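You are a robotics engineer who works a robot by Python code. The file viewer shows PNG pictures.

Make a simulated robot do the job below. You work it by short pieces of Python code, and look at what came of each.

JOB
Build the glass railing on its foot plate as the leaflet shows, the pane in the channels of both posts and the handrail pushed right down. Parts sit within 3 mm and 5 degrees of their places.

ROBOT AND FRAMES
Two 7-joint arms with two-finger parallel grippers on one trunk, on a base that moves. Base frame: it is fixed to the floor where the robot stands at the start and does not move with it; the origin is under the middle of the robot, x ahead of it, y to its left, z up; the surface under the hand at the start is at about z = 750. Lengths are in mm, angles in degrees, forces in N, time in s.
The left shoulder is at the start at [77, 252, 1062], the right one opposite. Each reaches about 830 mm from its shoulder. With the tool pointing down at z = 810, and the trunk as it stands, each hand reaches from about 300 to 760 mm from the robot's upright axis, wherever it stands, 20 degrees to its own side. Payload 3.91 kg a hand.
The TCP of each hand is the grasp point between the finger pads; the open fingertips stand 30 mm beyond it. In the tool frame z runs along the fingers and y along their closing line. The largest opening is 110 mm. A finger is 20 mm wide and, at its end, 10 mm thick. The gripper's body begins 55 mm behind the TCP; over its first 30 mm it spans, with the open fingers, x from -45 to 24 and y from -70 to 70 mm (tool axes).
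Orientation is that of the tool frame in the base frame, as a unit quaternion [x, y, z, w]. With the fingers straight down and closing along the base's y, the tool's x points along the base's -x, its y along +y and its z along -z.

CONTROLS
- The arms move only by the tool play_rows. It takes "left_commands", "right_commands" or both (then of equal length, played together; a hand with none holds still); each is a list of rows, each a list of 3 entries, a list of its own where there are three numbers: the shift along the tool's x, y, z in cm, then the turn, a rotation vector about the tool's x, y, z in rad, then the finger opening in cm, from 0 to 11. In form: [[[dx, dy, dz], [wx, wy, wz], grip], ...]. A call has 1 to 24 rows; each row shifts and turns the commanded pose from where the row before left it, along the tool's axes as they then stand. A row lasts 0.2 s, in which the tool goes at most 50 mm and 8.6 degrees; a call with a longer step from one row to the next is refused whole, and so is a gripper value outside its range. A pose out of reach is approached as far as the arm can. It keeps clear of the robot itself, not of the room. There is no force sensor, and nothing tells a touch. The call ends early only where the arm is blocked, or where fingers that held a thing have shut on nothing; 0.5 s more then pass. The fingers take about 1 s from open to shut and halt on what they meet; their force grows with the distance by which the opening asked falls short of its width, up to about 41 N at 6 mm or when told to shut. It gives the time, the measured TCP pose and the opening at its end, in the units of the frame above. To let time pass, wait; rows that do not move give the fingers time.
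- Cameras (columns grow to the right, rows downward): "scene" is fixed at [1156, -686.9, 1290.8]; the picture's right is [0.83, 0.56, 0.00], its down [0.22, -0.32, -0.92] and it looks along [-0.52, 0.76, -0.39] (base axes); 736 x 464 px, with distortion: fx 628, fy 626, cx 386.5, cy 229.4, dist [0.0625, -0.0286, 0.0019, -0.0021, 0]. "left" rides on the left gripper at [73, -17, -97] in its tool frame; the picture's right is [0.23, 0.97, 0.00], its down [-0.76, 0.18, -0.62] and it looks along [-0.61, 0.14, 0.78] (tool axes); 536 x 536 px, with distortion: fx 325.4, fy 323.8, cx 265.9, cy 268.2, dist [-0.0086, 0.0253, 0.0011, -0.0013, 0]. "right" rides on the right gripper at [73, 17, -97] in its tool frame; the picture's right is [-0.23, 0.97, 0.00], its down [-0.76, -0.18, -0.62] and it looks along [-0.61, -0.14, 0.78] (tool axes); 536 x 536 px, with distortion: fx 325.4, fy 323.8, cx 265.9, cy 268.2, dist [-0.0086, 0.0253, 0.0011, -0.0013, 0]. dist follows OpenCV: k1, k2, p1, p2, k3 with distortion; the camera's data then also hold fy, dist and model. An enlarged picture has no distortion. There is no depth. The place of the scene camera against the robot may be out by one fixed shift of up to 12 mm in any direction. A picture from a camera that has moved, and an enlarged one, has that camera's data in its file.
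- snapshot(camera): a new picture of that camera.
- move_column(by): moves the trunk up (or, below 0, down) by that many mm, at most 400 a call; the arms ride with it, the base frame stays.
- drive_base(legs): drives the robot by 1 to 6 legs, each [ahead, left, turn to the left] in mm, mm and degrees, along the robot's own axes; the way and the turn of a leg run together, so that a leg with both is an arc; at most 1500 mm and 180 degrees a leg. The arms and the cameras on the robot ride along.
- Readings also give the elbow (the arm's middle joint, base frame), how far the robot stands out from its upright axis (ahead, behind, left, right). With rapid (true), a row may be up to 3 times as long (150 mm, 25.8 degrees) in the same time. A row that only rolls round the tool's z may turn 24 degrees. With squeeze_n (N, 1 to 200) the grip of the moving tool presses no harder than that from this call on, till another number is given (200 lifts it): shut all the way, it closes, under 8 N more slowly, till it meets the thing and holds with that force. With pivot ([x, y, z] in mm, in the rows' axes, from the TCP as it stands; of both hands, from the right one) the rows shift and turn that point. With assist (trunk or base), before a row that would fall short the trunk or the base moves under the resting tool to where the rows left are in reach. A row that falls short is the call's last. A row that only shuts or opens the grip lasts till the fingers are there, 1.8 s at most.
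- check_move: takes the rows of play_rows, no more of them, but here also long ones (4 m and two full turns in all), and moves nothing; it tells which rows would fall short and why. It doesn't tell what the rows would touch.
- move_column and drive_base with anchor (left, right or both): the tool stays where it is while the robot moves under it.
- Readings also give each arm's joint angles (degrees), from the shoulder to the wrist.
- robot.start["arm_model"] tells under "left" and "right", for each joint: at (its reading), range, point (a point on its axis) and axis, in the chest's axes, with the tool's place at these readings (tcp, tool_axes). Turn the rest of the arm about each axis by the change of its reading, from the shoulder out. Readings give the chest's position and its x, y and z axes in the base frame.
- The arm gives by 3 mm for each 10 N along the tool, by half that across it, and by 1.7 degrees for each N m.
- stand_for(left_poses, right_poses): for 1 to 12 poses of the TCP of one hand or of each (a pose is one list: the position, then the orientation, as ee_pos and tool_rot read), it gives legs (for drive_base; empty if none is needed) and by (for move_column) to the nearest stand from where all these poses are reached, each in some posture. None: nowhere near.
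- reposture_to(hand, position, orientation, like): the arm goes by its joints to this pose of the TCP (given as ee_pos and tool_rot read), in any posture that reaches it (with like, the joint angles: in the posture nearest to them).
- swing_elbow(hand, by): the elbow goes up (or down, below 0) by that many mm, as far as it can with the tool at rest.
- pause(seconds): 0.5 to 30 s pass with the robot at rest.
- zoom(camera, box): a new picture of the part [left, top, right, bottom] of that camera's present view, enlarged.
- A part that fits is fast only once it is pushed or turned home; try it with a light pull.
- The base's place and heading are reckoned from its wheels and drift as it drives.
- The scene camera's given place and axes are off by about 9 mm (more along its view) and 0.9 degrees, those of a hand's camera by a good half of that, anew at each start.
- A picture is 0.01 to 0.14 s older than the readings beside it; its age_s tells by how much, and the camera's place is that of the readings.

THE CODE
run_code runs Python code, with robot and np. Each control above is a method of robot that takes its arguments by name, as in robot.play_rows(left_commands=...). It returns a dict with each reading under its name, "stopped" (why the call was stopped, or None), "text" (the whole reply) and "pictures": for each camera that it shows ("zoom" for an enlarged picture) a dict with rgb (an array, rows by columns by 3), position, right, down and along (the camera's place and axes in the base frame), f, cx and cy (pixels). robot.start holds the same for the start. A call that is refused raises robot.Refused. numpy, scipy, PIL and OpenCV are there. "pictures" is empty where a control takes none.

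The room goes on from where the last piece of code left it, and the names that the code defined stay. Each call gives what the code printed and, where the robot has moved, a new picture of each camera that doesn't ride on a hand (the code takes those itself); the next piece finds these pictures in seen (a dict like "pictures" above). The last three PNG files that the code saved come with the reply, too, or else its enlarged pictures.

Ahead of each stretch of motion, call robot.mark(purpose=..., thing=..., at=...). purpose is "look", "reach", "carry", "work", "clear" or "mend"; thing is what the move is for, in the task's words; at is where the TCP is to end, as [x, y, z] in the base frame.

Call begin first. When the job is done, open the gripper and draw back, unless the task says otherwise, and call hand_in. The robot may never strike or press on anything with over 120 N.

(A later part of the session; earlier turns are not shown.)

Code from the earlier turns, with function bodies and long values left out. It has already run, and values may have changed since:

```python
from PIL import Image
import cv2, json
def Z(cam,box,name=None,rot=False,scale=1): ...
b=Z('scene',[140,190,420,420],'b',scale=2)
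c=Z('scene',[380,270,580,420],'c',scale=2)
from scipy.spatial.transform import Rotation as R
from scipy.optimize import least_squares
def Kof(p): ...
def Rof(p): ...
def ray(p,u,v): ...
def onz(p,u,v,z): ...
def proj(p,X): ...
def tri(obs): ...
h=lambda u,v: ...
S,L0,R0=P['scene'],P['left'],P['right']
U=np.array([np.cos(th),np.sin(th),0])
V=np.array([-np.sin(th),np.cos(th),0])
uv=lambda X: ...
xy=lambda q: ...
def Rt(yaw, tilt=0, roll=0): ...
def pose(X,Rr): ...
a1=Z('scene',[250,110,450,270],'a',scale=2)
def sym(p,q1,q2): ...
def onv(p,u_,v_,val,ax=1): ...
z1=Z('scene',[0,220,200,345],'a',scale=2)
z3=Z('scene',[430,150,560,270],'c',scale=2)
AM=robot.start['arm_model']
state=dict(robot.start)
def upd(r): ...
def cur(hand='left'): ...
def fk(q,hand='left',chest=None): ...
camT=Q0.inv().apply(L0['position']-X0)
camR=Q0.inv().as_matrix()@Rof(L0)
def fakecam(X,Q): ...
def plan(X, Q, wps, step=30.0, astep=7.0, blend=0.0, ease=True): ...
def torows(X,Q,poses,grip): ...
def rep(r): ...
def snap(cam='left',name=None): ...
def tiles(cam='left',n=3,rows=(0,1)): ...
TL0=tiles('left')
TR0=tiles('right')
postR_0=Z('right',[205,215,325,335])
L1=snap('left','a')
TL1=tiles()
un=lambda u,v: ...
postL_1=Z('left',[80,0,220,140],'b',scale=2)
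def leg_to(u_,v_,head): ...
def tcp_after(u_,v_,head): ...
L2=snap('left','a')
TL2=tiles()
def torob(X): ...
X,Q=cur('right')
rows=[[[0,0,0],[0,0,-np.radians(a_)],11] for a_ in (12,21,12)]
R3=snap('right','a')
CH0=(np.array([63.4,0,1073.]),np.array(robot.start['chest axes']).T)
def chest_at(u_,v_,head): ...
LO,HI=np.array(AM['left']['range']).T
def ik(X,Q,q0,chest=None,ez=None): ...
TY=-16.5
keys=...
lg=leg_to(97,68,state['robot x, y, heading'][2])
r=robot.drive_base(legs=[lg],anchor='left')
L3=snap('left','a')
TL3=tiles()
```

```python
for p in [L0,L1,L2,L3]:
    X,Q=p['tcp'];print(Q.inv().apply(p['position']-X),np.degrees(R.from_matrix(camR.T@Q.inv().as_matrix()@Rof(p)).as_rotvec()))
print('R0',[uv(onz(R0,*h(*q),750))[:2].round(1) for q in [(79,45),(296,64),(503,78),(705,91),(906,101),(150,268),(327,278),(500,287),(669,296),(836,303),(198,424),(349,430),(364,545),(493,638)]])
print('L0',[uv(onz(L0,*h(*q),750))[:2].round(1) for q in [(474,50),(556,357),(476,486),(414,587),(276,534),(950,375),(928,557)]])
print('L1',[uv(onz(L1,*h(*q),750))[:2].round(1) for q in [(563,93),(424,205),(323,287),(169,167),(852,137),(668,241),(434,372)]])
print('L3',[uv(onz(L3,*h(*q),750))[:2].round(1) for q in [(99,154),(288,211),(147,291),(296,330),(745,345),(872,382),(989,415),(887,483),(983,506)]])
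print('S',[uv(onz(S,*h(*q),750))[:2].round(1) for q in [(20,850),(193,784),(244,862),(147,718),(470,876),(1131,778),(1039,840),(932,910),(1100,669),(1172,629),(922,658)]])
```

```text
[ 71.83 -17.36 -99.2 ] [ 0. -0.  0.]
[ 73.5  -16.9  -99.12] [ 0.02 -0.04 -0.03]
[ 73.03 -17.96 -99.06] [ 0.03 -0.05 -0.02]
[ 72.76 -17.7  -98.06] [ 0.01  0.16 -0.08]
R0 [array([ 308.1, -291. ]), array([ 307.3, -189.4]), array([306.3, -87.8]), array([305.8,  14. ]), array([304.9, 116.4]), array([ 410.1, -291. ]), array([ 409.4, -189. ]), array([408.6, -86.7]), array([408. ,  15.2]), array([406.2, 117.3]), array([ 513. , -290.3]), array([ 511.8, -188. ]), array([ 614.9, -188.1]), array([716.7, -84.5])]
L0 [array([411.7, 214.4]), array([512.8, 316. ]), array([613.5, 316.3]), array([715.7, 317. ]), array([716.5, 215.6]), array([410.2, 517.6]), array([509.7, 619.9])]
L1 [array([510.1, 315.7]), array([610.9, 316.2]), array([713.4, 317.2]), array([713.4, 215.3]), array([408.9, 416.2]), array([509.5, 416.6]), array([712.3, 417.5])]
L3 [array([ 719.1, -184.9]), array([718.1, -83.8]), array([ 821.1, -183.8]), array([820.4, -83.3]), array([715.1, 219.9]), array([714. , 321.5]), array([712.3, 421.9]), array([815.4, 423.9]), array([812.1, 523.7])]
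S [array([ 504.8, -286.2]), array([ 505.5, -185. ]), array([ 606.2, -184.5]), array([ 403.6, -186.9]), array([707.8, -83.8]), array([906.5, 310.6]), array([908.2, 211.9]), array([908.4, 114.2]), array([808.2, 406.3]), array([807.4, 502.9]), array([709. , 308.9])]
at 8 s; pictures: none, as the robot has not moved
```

```python
from scipy.signal import fftconvolve
TS=[]
for y0 in range(220,464,80):
    for x0 in range(0,736,122):
        TS.append(Z('scene',[max(0,x0-8),y0-6,min(736,x0+130),min(464,y0+86)]))
def rect(p,C,half=14,s=8,e1=U,e2=V):
    g=np.arange(-half*s,half*s+1)/s;A,B=np.meshgrid(g,g,indexing='ij')
    X=C+A[...,None]*e1+B[...,None]*e2
    Xc=(X-p['position'])@Rof(p)
    mx=(Xc[...,0]/Xc[...,2]*p['f']+p['cx']).astype(np.float32);my=(Xc[...,1]/Xc[...,2]*p.get('fy',p['f'])+p['cy']).astype(np.float32)
    return cv2.remap(p['rgb'],mx,my,cv2.INTER_CUBIC,borderMode=cv2.BORDER_REPLICATE)
def findhole(p,C,half=14,s=8,rad=3.0):
    im=rect(p,C,half,s);g=cv2.GaussianBlur(im.astype(float).mean(2),(0,0),1.5)
    gy,gx=np.gradient(g);k=np.arange(-40,41)/s;A,B=np.meshgrid(k,k,indexing='ij');rr=np.hypot(A,B)+1e-6
    w=np.exp(-.5*((rr-rad)/.3)**2);ang=np.arctan2(A,B);parts=[]
    m=np.hypot(gx,gy)+1e-6;gx=gx/m**.5;gy=gy/m**.5
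    for j in range(6):
        ww=w*(np.floor((ang+np.pi)/(2*np.pi)*6)%6==j);ww/=ww.sum()
        parts.append(fftconvolve(gy,(ww*A/rr)[::-1,::-1],'same')+fftconvolve(gx,(ww*B/rr)[::-1,::-1],'same'))
    sc=np.mean(parts,0);i,j=np.unravel_index(np.argmax(sc),sc.shape)
    X=C+(i/s-half)*U+(j/s-half)*V
    cv2.circle(im,(int(j),int(i)),int(4.6*s),(255,0,0),1)
    return proj(p,X)[0],min(q[i,j] for q in parts),im
def holes(tl,u0=308,v0=-288,pitch=101,z=750,thr=.7,cam=lambda p:p):
    out=[]
    for i in range(7):
        for j in range(10):
            C=xy([u0+i*pitch,v0+j*pitch,z]);best=None
            for p in tl:
                pc=cam(p)
                if (C-pc['position'])@pc['along']<50 or (pc['position'][2]-z)/np.linalg.norm(C-pc['position'])<.45: continue
                q=proj(pc,C)[0];H_,W_=p['rgb'].shape[:2];mg=min(q[0],q[1],W_-q[0],H_-q[1])
                if mg>12 and(best is None or mg>best[0]):best=(mg,p,pc)
            if best:
                px,sc,im=findhole(best[2],C)
                if sc>thr: out.append(dict(ij=(i,j),p=best[1],px=px,sc=sc,im=im))
    return out
HO={'S':holes(TS,304,-284,100),'L0':holes(TL0),'L1':holes(TL1),'R0':holes(TR0,306,-290,102),'L2':holes(TL2,312,-285,101),'L3':holes(TL3,312,-285,101)}
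def montage(keys,name):
    al=[(k,n,o) for k in keys for n,o in enumerate(HO[k])];W=np.zeros((((len(al)+12)//13)*120,13*120,3),np.uint8)
    for m,(k,n,o) in enumerate(al):
        im=cv2.resize(o['im'],(120,120),interpolation=cv2.INTER_AREA);cv2.putText(im,f"{k} {n} {o['sc']:.1f}",(2,12),0,.42,(0,255,0),1)
        W[m//13*120:m//13*120+120,m%13*120:m%13*120+120]=im
    Image.fromarray(W).save(name+'.png')
montage(HO.keys(),'a')
```

```text
at 8 s; pictures: a.png
```

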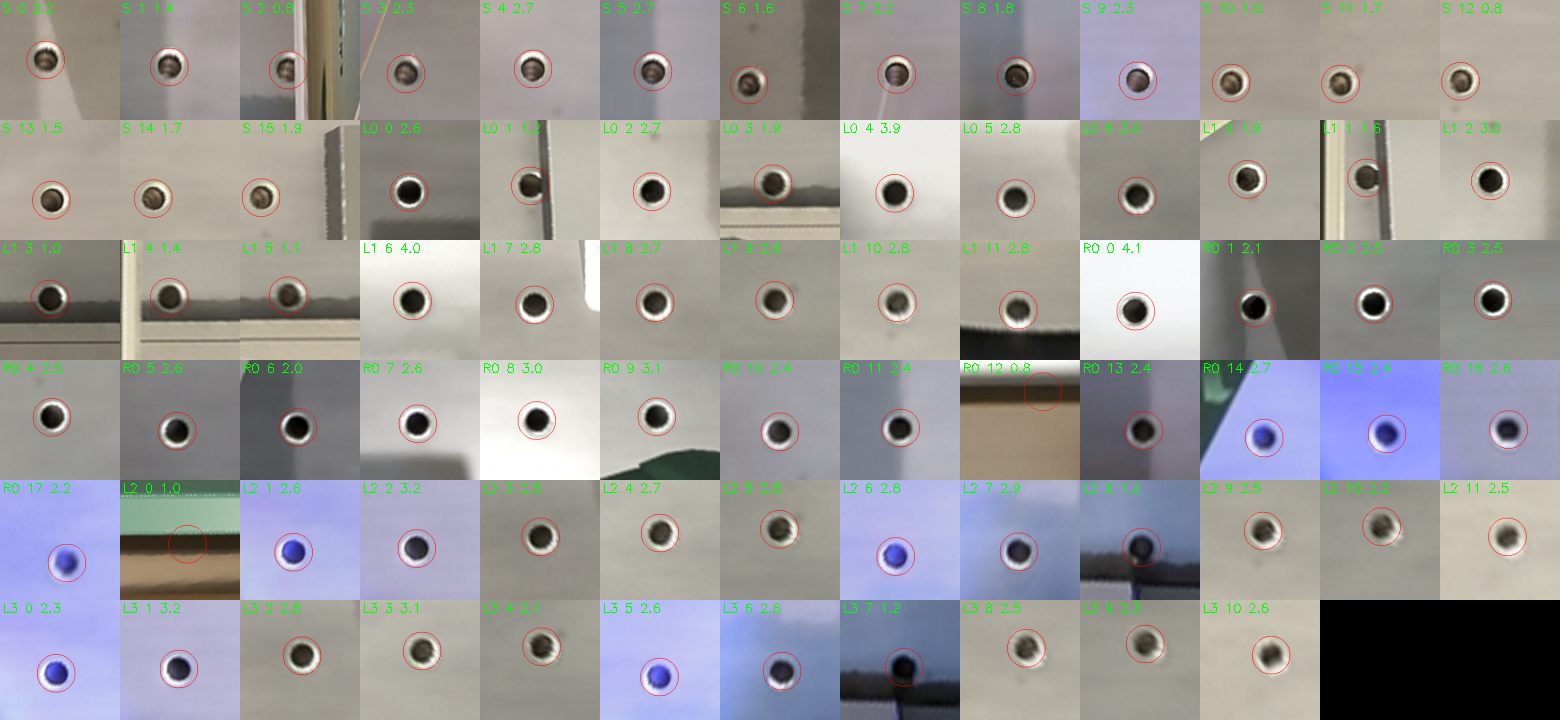

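```python
HO['R0'].pop(12);HO['L2'].pop(0);HO['S'].pop(2);HO['L0'].pop(1);HO['L1'].pop(1)
def withpose(p,pos,M):
    q=dict(p);q.update(position=np.array(pos),right=M[:,0],down=M[:,1],along=M[:,2]);return q
def norm(o): 
    p=o['p'];return np.array([(o['px'][0]-p['cx'])/p['f'],(o['px'][1]-p['cy'])/p['f']])
def pnp(k,fs=False):
    ob=HO[k];p=ob[0]['p'];G=np.array([xy([312+100*o['ij'][0],-283+100*o['ij'][1],750]) for o in ob]);N=np.array([norm(o) for o in ob])
    def f(x):
        M=R.from_rotvec(x[3:6]).as_matrix()@Rof(p);Xc=(G-p['position']-x[:3])@M
        return ((Xc[:,:2]/Xc[:,2:]*(1+(x[6] if fs else 0))-N)*1000).ravel()
    s=least_squares(f,np.zeros(7),x_scale=[1,1,1,.003,.003,.003,.003]);return s.x,np.sqrt(np.mean(s.fun**2))
for k in HO:
    for fs in (False,True):
        x,e=pnp(k,fs);print(k,fs,'dpos uv',uv(x[:3]),'drot uv',np.degrees(uv(x[3:6])),'f%',round(x[6]*100,2),'rms mrad',round(e,3))
fA=Z('left',[60,150,170,260]);fB=Z('left',[350,210,460,320])
def camtool(p,ct=None,cR=None): return withpose(p,camT if ct is None else ct,camR if cR is None else cR)
camT=np.array([72.8,-17.5,-98.9])
ims=[]
for p,sg in((fA,-1),(fB,1)):
    im=cv2.resize(p['rgb'],None,fx=2,fy=2,interpolation=cv2.INTER_CUBIC);im=(255*(im/255.)**.6).astype(np.uint8)
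    q=proj(camtool(p),[[10,55*sg,-10],[10,55*sg,30],[-10,55*sg,30],[-10,55*sg,-10]])*2+.5;print(q)
    cv2.polylines(im,[q.round().astype(np.int32)],False,(255,0,0),1);ims.append(im)
Image.fromarray(ims[0]).save('a.png');Image.fromarray(ims[1]).save('b.png')
```

```text
S False dpos uv [ -1.28 -11.05   2.52] drot uv [ 0.63 -0.37 -0.58] f% 0.0 rms mrad 0.057
S True dpos uv [ -1.2  -11.1    2.58] drot uv [ 0.63 -0.37 -0.58] f% 0.01 rms mrad 0.057
L0 False dpos uv [ 1.52  1.91 -4.04] drot uv [ 0.09  0.18 -0.29] f% 0.0 rms mrad 0.135
L0 True dpos uv [ 1.5   1.9  -4.03] drot uv [ 0.09  0.18 -0.29] f% 0.01 rms mrad 0.135
L1 False dpos uv [ 3.41  2.61 -2.74] drot uv [ 0.04  0.17 -0.22] f% 0.0 rms mrad 0.108
L1 True dpos uv [ 3.44  2.63 -2.79] drot uv [ 0.05  0.17 -0.22] f% -0.02 rms mrad 0.108
R0 False dpos uv [ 7.51  4.03 -6.86] drot uv [ 0.05  0.29 -0.46] f% 0.0 rms mrad 0.15
R0 True dpos uv [ 7.11  4.02 -6.55] drot uv [ 0.05  0.27 -0.46] f% 0.13 rms mrad 0.137
L2 False dpos uv [-0.23  0.01 -3.96] drot uv [ 0.18  0.14 -0.35] f% 0.0 rms mrad 0.072
L2 True dpos uv [-0.09  0.1  -4.05] drot uv [ 0.18  0.14 -0.36] f% -0.04 rms mrad 0.069
L3 False dpos uv [-0.36  0.43 -3.77] drot uv [ 0.14  0.14 -0.47] f% 0.0 rms mrad 0.097
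L3 True dpos uv [-0.1   0.59 -3.94] drot uv [ 0.13  0.13 -0.48] f% -0.08 rms mrad 0.091
[[ 428.26  718.65]
 [ 794.5   232.83]
 [ 796.25  639.25]
 [ 469.28 1184.8 ]]
[[ 690.51  712.04]
 [ 374.4   156.61]
 [ 196.74  485.14]
 [ 440.61 1067.88]]
at 8 s; pictures: a.png, b.png
```

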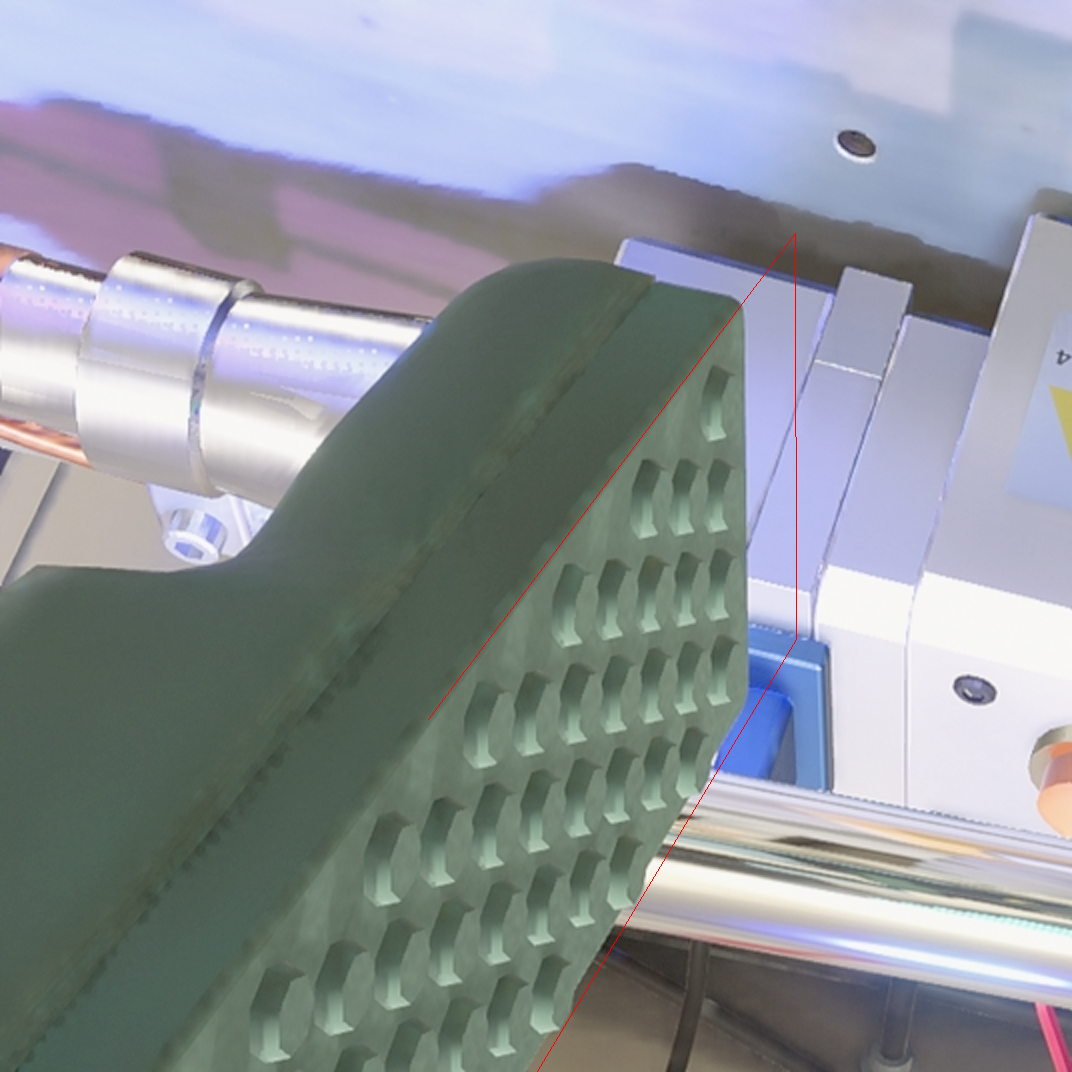

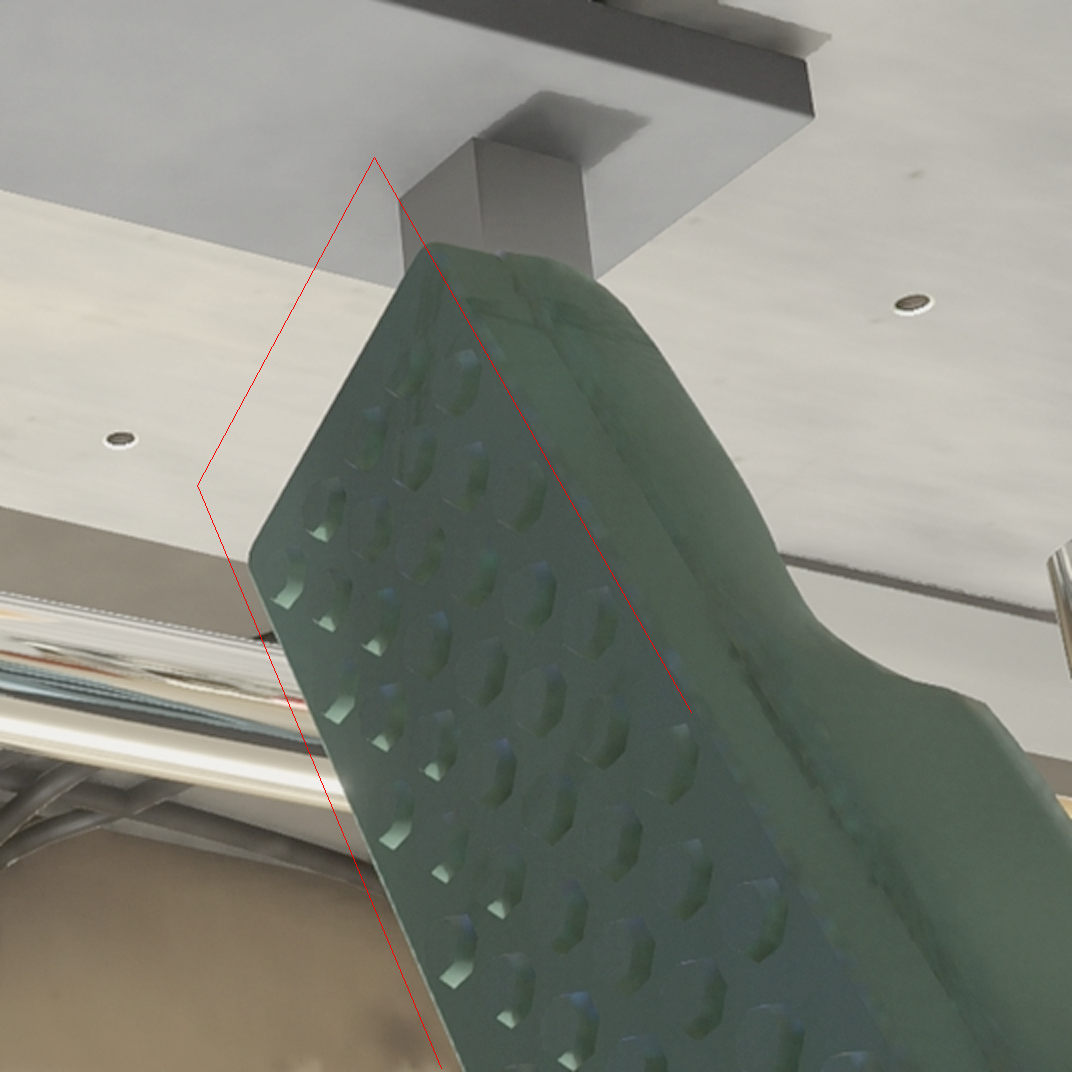

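```python
VP={}
def solveview(k):
    x,e=pnp(k);p=HO[k][0]['p'];VP[k]=(p['position']+x[:3],R.from_rotvec(x[3:6]).as_matrix()@Rof(p));return x,e
for k in HO: solveview(k)
G=lambda p,k:withpose(p,*VP[k])
stance={'L0':0,'L1':0,'L2':1,'L3':2}
fobs=[(fA,h(744,296),[10,-55.5,30]),(fA,h(748,700),[-10,-55.5,30]),(fB,h(428,236),[10,55.5,30]),(fB,h(245,560),[-10,55.5,30])]
C0=xy([650,100,950])
def handeye(verbose=True):
    global HE,ST
    def f(x):
        ct=camT+x[:3];cR=R.from_rotvec(x[3:6]).as_matrix()@camR;e=[]
        for k,s_ in stance.items():
            p=HO[k][0]['p'];X,Q=p['tcp']
            Q2=R.from_matrix(Rof(p)@camR.T);Qm=R.concatenate([Q,Q2]).mean();Xm=(X+p['position']-Q2.apply(camT))/2
            y=x[6+3*s_:9+3*s_];Rz=R.from_rotvec([0,0,y[2]])
            pos=Rz.apply(Xm+Qm.apply(ct)-C0)+C0+[y[0],y[1],x[15]];M=(Rz*Qm).as_matrix()@cR
            e+=list((pos-VP[k][0])/.4)+list(np.degrees(R.from_matrix(M@VP[k][1].T).as_rotvec())/.06)
        for p,q,X in fobs: e+=list((proj(withpose(p,ct,cR),np.array(X)+[0,0,x[16]])[0]-q)/4)
        e+=list(x[:3]/4)+list(np.degrees(x[3:6])/.4)+[x[15]/3,x[16]/1.]
        return np.array(e)
    s=least_squares(f,np.zeros(17),x_scale='jac');x=s.x
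    HE=(camT+x[:3],R.from_rotvec(x[3:6]).as_matrix()@camR);ST=(R.from_rotvec([0,0,x[14]]),np.array([x[12],x[13],x[15]]))
    if verbose: print('cam',HE[0],np.degrees(x[3:6]),'stance',uv(ST[1]),np.degrees(x[14]),'tipz',x[16],'rms',np.sqrt(np.mean(s.fun**2)));print(s.fun[:6*len(stance)].reshape(-1,6));print(s.fun[6*len(stance):])
handeye()
def T3(obs):
    X,e=tri([(G(p,k),*h(*q)) for p,k,q in obs]);return uv(X),e
def OZ(p,k,q,z): return uv(onz(G(p,k),*h(*q),z))
print('postL near-right',T3([(a1,'S',(658,595)),(postL_1,'L1',(283,506))]))
print('postL far-right',T3([(a1,'S',(710,618)),(postL_1,'L1',(119,707))]))
print('postL far-left',T3([(a1,'S',(780,598)),(postL_1,'L1',(423,944))]))
print('postL near-left',T3([(a1,'S',(728,576)),(postL_1,'L1',(597,778))]))
print('spigL base near-right',T3([(c,'S',(806,451)),(fB,'L3',(475,138))]))
print('spigL base far-right',T3([(c,'S',(869,490)),(fB,'L3',(399,199))]))
print('postR far-right',T3([(z1,'S',(1257,340)),(L3,'L3',(121,93))]))
print('postR far-left',T3([(z1,'S',(1388,303)),(L3,'L3',(227,130))]))
Image.fromarray(postR_0['rgb']).resize((1072,1072),Image.LANCZOS).save('a.png')
sS=Z('scene',[460,312,540,362],'b',scale=2)
sp3=Z('left',[255,175,325,245],'c',scale=2)
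```

```text
cam [ 72.69 -18.04 -94.57] [-0.14  0.13  0.03] stance [-1.53 -0.85  0.31] -0.4109915144513648 tipz -1.4469127516038784 rms 0.6484638841981355
[[-0.77 -0.8  -0.35 -0.03 -0.28 -0.08]
 [ 0.77  0.8  -1.97  0.14  0.54  0.04]
 [ 0.    0.    0.89 -0.57  0.05  0.  ]
 [ 0.    0.    1.41 -0.19 -0.12  0.  ]]
[ 0.15 -0.25  0.39  1.13 -0.31 -1.07 -0.7   0.01 -0.03 -0.13  1.08 -0.34  0.33  0.07  0.1  -1.45]
postL near-right (array([521.81, 209.74, 918.29]), [0.1, 0.1])
postL far-right (array([546.11, 209.86, 918.79]), [0.3, 0.3])
postL far-left (array([546.01, 234.62, 918.8 ]), [0.1, 0.1])
postL near-left (array([521.74, 234.58, 918.18]), [0.0, 0.0])
spigL base near-right (array([783.73, 306.34, 764.01]), [0.2, 0.2])
spigL base far-right (array([804.1 , 306.23, 763.26]), [0.2, 0.2])
postR far-right (array([545.67, -70.13, 918.19]), [0.1, 0.1])
postR far-left (array([546.16, -45.56, 918.41]), [0.3, 0.3])
at 8 s; pictures: a.png, b.png, c.png
```

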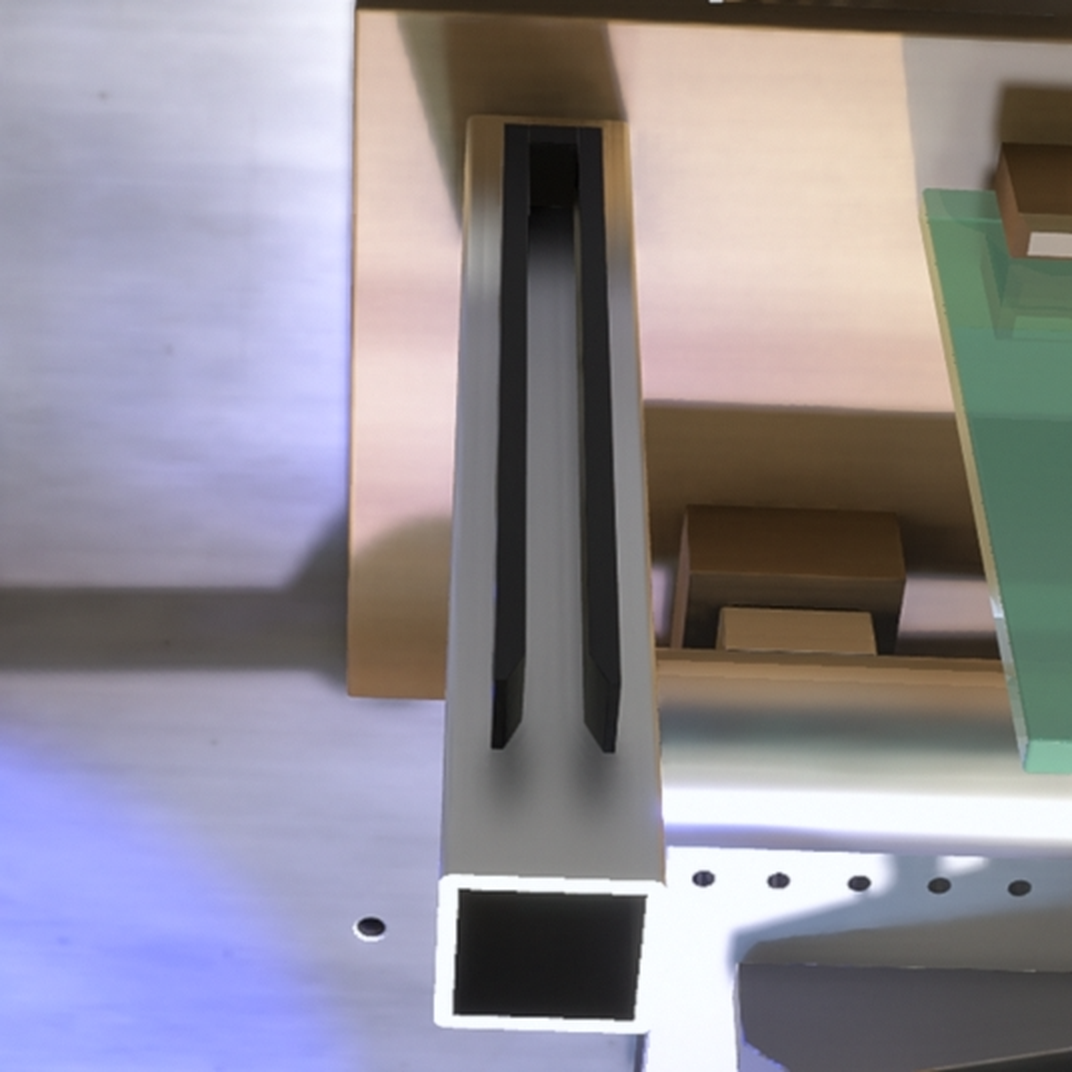

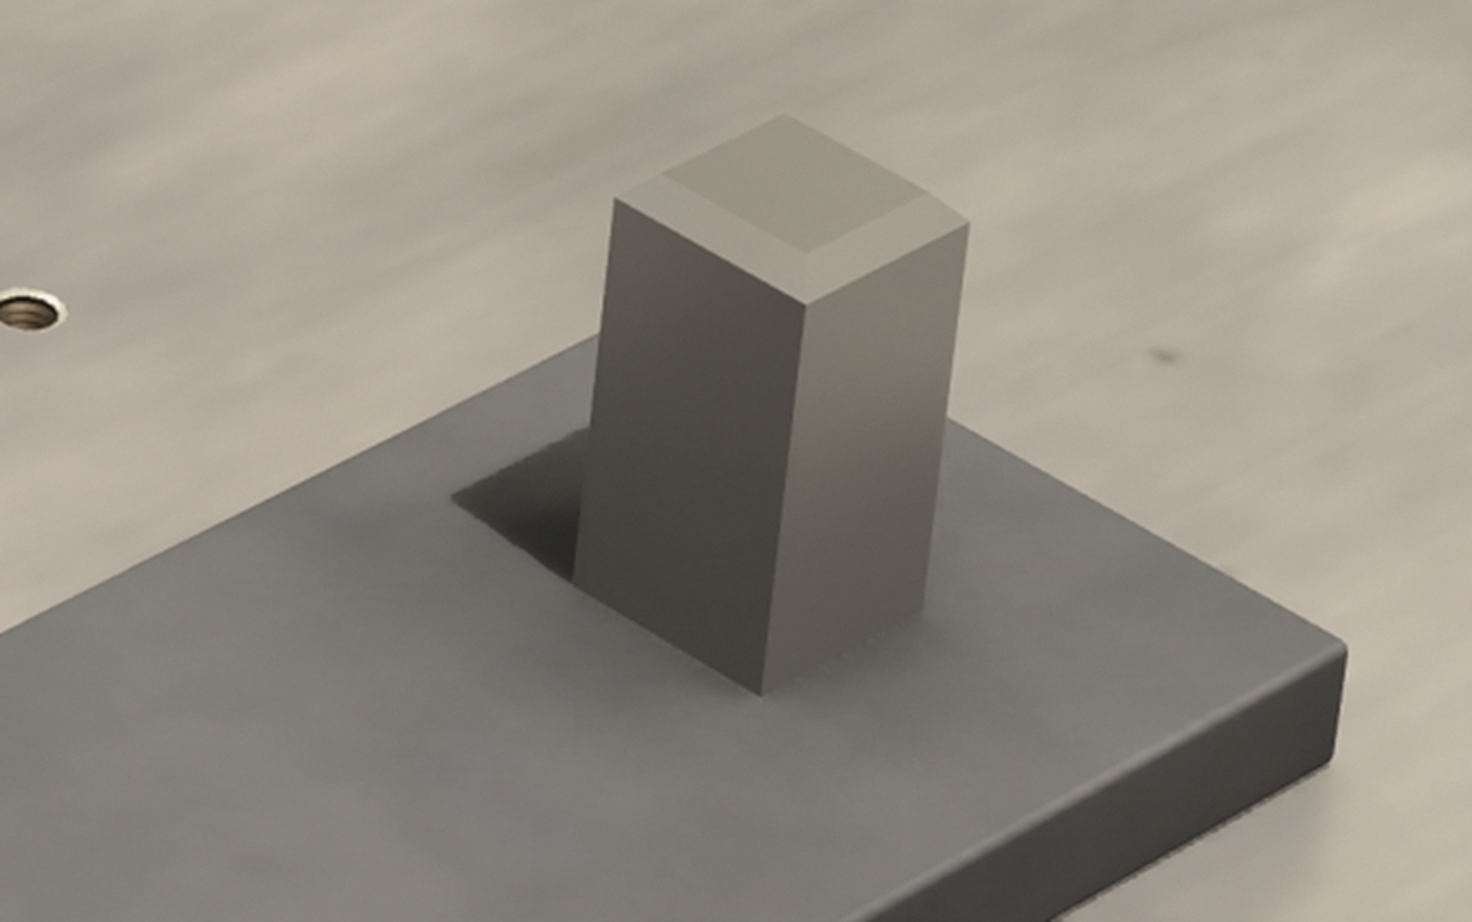

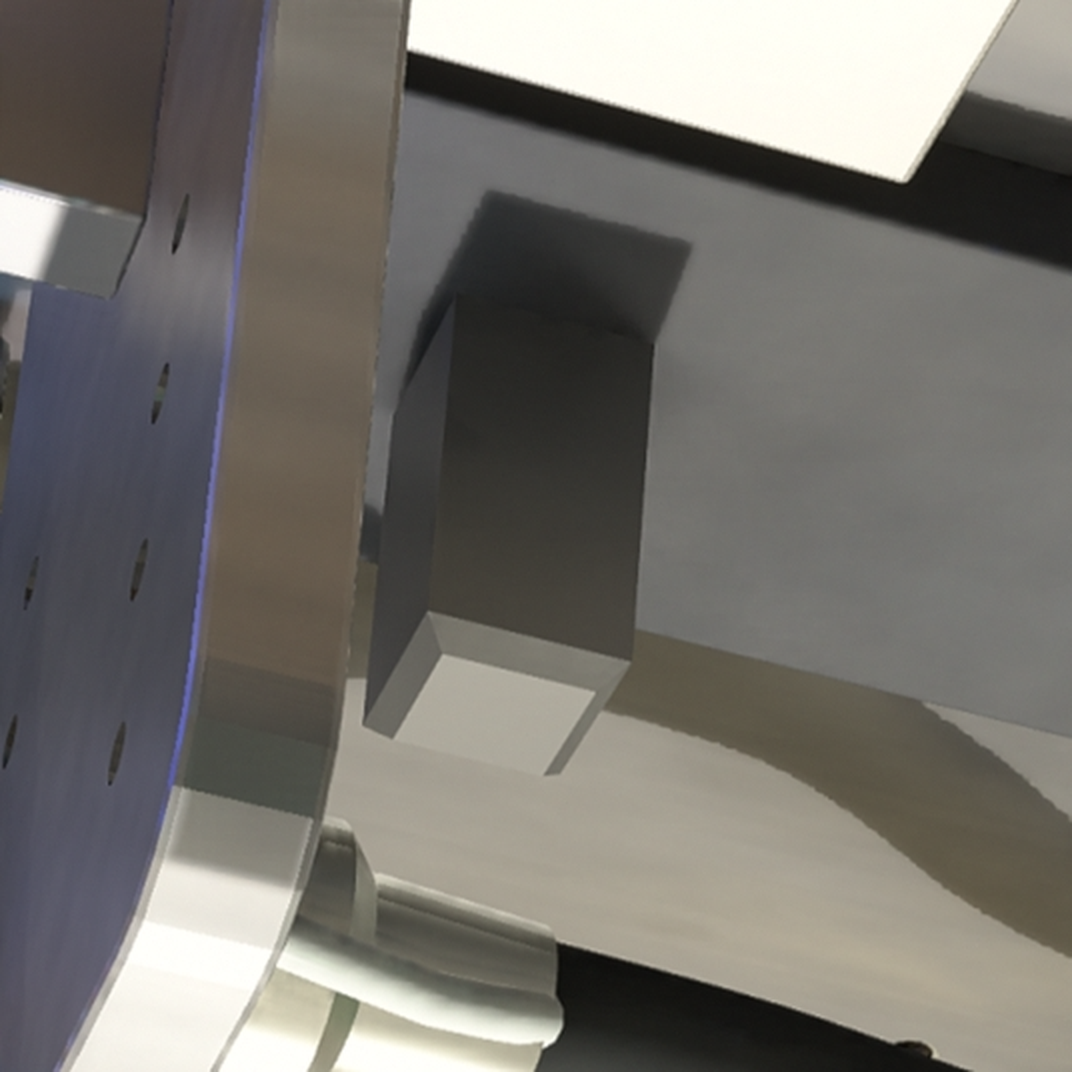

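```python
def OA(p,k,q,val,ax): return onv(G(p,k),*h(*q),val,ax)
cb=OZ(sS,'S',(1332,763),750);print('plate bottom corner',cb,'top',OA(sS,'S',(1349,645),cb[0],0))
cb=OZ(fB,'L3',(805,57),750);print('plate bottom corner near',cb,'top',OA(fB,'L3',(815,118),cb[0],0))
print('spigL',T3([(sS,'S',(574,580)),(fB,'L3',(475,138))]),T3([(sS,'S',(761,696)),(fB,'L3',(399,199))]))
for z in (763,764):
    print(z,'L',[OZ(sS,'S',q,z) for q in [(574,580),(761,696),(922,609)]],'R',[OZ(sp3,'L3',q,z) for q in [(456,295),(654,342),(393,414)]])
print('L top',OA(sS,'S',(806,305),306.3,1),OA(sS,'S',(804,252),309.3,1))
print('R shoulder',[OZ(sp3,'L3',q,800) for q in [(430,612),(632,660),(364,724),(556,773)]])
print('tray z',T3([(b,'S',(443,866)),(postR_0,'R0',(347,695))]))
print('postR top',[OZ(postR_0,'R0',q,918.4) for q in [(459,888),(647,895),(634,1020),(453,1015)]])
print('postR bottom',[OA(postR_0,'R0',q,521.5,0) for q in [(467,115),(628,121)]])
print('channel top root',[OA(postR_0,'R0',q,521.5,0) for q in [(492,748),(505,748),(602,752),(616,752),(521,718),(585,720),(530,208)]])
print('channel top tip',[OZ(postR_0,'R0',q,898) for q in [(496,678),(620,681)]])
print('pane',T3([(b,'S',(502,323)),(postR_0,'R0',(1026,741))]),T3([(b,'S',(510,329)),(postR_0,'R0',(1024,769))]),T3([(b,'S',(510,329)),(L3,'L3',(434,78))]),T3([(b,'S',(885,212)),(L3,'L3',(909,243))]))
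print('pane bottom',OA(postR_0,'R0',(924,188),531,0))
print('stub',T3([(z3,'S',(520,595)),(L1,'L1',(270,510)),(L3,'L3',(950,603))]),T3([(z3,'S',(507,808)),(L1,'L1',(295,440)),(L3,'L3',(930,535))]),OA(z3,'S',(563,140),324,1))
hr=Z('scene',[205,330,295,390],'a',scale=2)
hr2=Z('scene',[340,280,410,330],'b',scale=2)
hr3=Z('left',[145,10,255,120],'c',scale=2)
```

```text
plate bottom corner [828.3  351.23 750.  ] top [828.3  351.6  761.35]
plate bottom corner near [760.82 352.29 750.  ] top [760.82 352.17 762.1 ]
spigL (array([783.93, 306.34, 763.61]), [0.1, 0.1]) (array([804.23, 306.16, 762.92]), [0.1, 0.1])
763 L [array([783.4 , 306.92, 763.  ]), array([804.35, 305.94, 763.  ]), array([804.29, 326.12, 763.  ])] R [array([784.82, 116.17, 763.  ]), array([784.13, 136.27, 763.  ]), array([804.13, 115.98, 763.  ])]
764 L [array([784.37, 305.7 , 764.  ]), array([805.29, 304.72, 764.  ]), array([805.23, 324.86, 764.  ])] R [array([783.68, 115.86, 764.  ]), array([782.99, 135.9 , 764.  ]), array([802.94, 115.68, 764.  ])]
L top [804.7  306.3  800.04] [801.68 309.3  802.36]
R shoulder [array([785.91, 116.61, 800.  ]), array([785.57, 136.55, 800.  ]), array([805.31, 116.27, 800.  ]), array([805.66, 136.1 , 800.  ])]
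tray z (array([643.85, -87.69, 757.66]), [0.2, 0.2])
postR top [array([523.76, -68.26, 918.4 ]), array([523.87, -47.48, 918.4 ]), array([544.55, -47.48, 918.4 ]), array([544.68, -68.28, 918.4 ])]
postR bottom [array([521.5 , -70.44, 758.8 ]), array([521.5 , -45.74, 758.56])]
channel top root [array([521.5 , -64.95, 898.33]), array([521.5 , -63.45, 898.26]), array([521.5 , -52.25, 898.36]), array([521.5 , -50.63, 898.28]), array([521.5 , -61.63, 893.12]), array([521.5 , -54.15, 893.07]), array([521.5 , -60.75, 784.13])]
channel top tip [array([510.92, -64.92, 898.  ]), array([510.7 , -50.88, 898.  ])]
pane (array([531.51,   0.82, 883.48]), [0.3, 0.3]) (array([536.67,   1.38, 882.98]), [0.2, 0.2]) (array([536.61,   1.21, 883.05]), [0.4, 0.4]) (array([536.81, 161.74, 883.69]), [1.1, 1.1])
pane bottom [531.     1.13 759.12]
stub (array([699.46, 326.37, 921.9 ]), [0.9, 2.1, 2.0]) (array([700.81, 326.44, 875.38]), [0.4, 1.1, 1.3]) [ 705.94  324.   1019.06]
at 8 s; pictures: a.png, b.png, c.png
```

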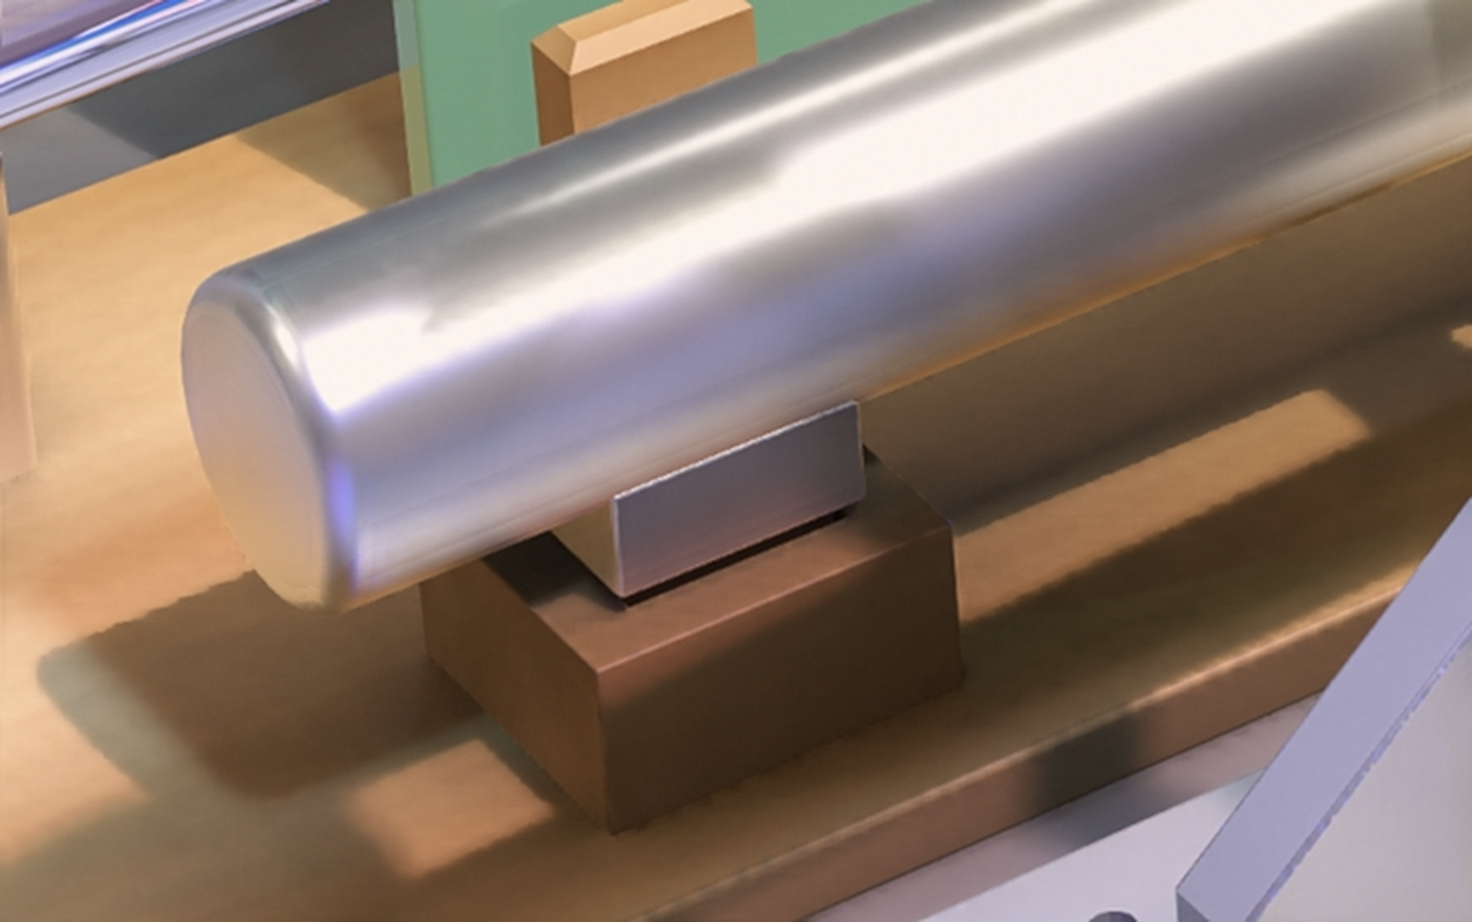

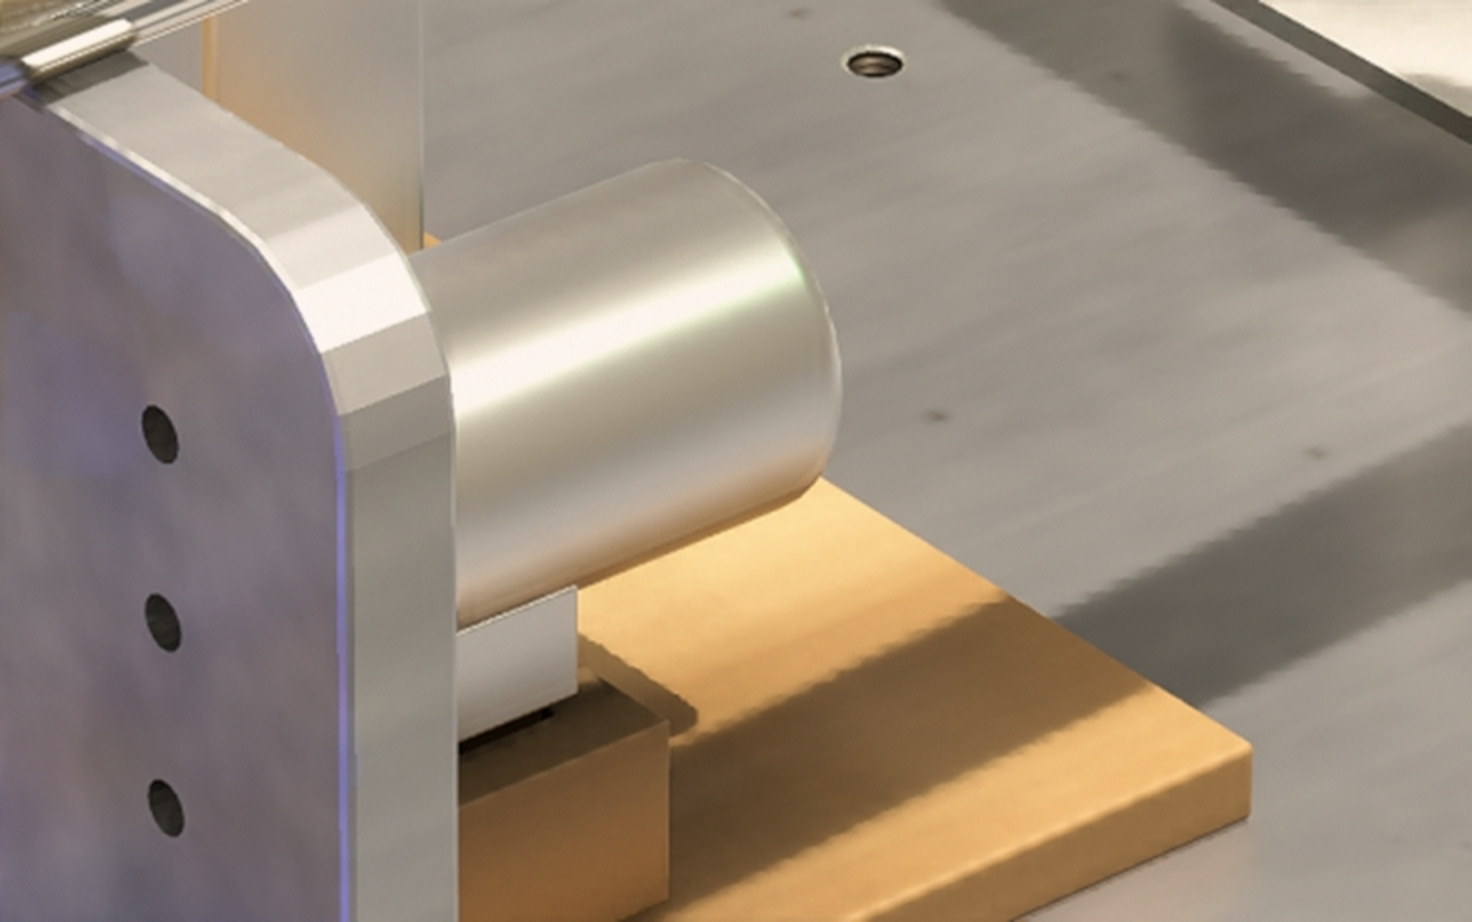

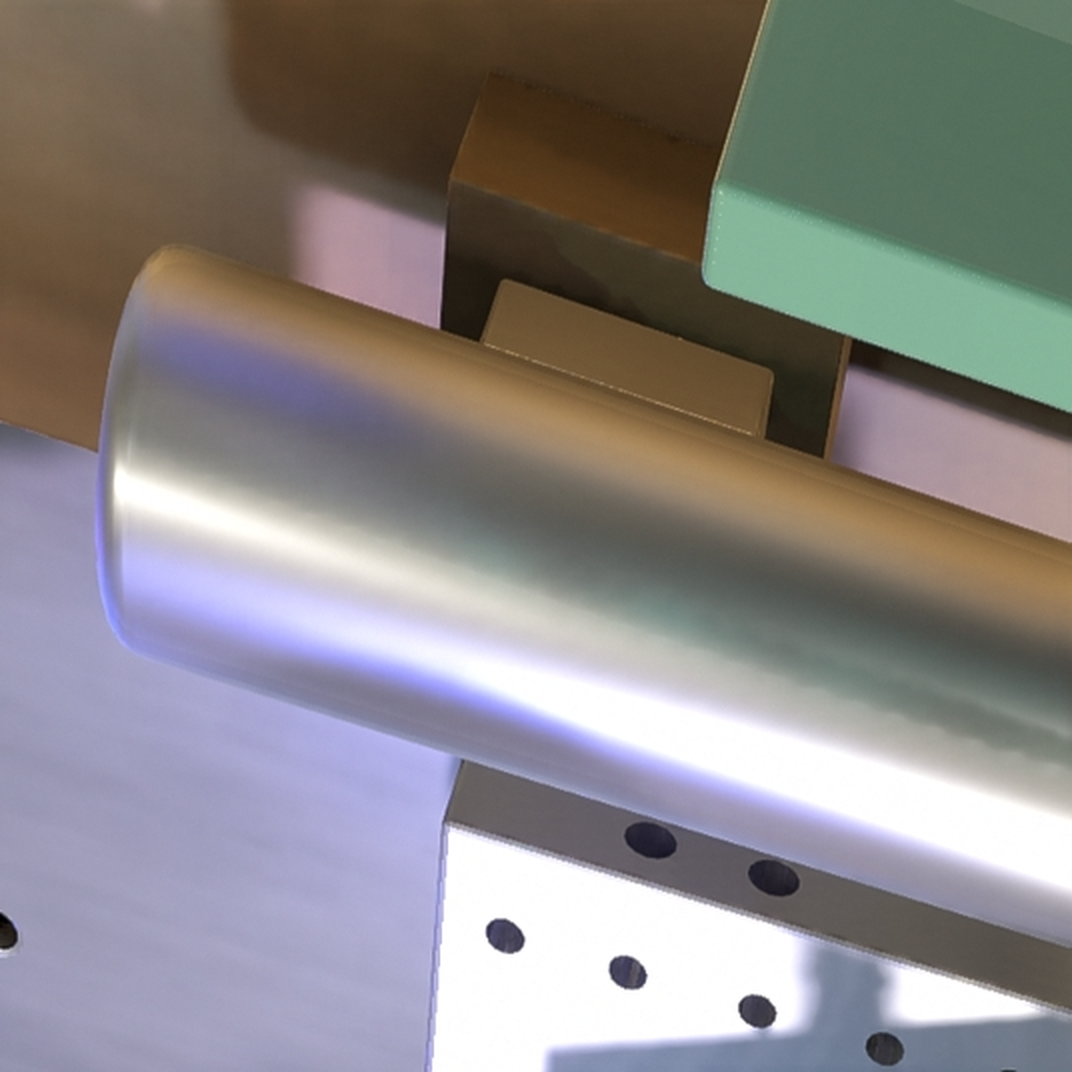

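```python
def g2r(p_,Q):
    Rz,t=ST;return Rz.inv().apply(xy(p_)-C0-t)+C0,Rz.inv()*Q
def r2g(X,Q):
    Rz,t=ST;return uv(Rz.apply(X-C0)+C0+t),Rz*Q
def W(p_,yaw=0,tilt=0,roll=0): return g2r(p_,Rt(TY+yaw,tilt,roll))
def ypr(Q):
    e=(Q*R.from_quat([0,1,0,0]).inv()).as_euler('ZYX',degrees=True);return np.array([e[0]-TY,-e[1],e[2]])
def rep(r):
    upd(r);X,Q=r2g(*cur())
    print('stopped',r['stopped'],'t',state['t'],'tcp G',X,'yaw,tilt,roll',ypr(Q),'gap',state['left_finger_gap'])
    print(' q',state['left_joint angles'],'elbow',uv(state['left_elbow']),'chest',state['chest position'],'base',state['robot x, y, heading'])
CMD=None
def go(wps,grip,purpose,thing,step=30,astep=7,blend=0,start=None,dry=False,tail=None,**kw):
    global CMD
    X,Q=start or CMD or cur()
    poses=plan(X,Q,wps,step,astep,blend)
    if tail: poses+=plan(*poses[-1],tail[0],tail[1],astep)
    if isinstance(grip,tuple): grip=np.interp(np.arange(1,len(poses)+1),[0,grip[2]],grip[:2])
    rows=torows(X,Q,poses,grip);ck=robot.check_move(left_commands=rows)['text'];print(len(rows),'rows:',ck)
    if dry or 'every row' not in ck: return poses
    robot.mark(purpose=purpose,thing=thing,at=[float(v) for v in poses[-1][0]])
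    r=robot.play_rows(left_commands=rows,**kw);rep(r);CMD=poses[-1] if r['stopped'] is None else None
    if r['stopped']: print(r['text'])
    return poses
def camG(p):
    X,Q=r2g(*p['tcp']);return withpose(p,xy(X)+Q.apply(HE[0]),Q.as_matrix()@HE[1])
def toolG(k):
    pos,M=VP[k];Q=R.from_matrix(M@HE[1].T);return uv(pos-Q.apply(HE[0])),Q
VIEW={}
def look(k,name='a'):
    p=snap('left',name);VIEW[k]=p;tl=tiles()
    ob=holes(tl,312,-283,100,cam=camG,thr=1.0)
    ob=[o for o in ob if np.linalg.norm(uv(onz(camG(o['p']),*o['px'],750))[:2]-[312+100*o['ij'][0],-283+100*o['ij'][1]])<3]
    HO[k]=ob
    if len(ob)>=4:
        x,e=solveview(k);X,Q=toolG(k);print(k,len(ob),'holes rms',round(e,3),'tool by camera',X,ypr(Q))
        if e<.3: stance[k]=2
    else:
        pc=camG(p);VP[k]=(pc['position'],Rof(pc));print(k,'only',len(ob),'holes')
    return p
go([W((531,-56,985),0,14),W((534.1,-57.9,945),0,12),W((534.1,-57.9,902),0,12)],(11,5,4),'reach','post',step=28,blend=14)
look('L4');
```

```text
8 rows: every row is in reach
stopped None t 9.8 tcp G [531.62 -57.65 901.31] yaw,tilt,roll [-0.01 12.01  0.31] gap 49.9
 q [130.1, 15.2, -93.7, 107.6, 85.6, -90.6, 110.6] elbow [ 573.53  240.08 1103.3 ] chest [157.1, 5.9, 1072.3] base [106.8, 42.4, -34.4]
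L4 7 holes rms 0.099 tool by camera [532.45 -57.   900.97] [ 0.02 12.    0.28]
at 10 s; pictures: scene, a.png
```

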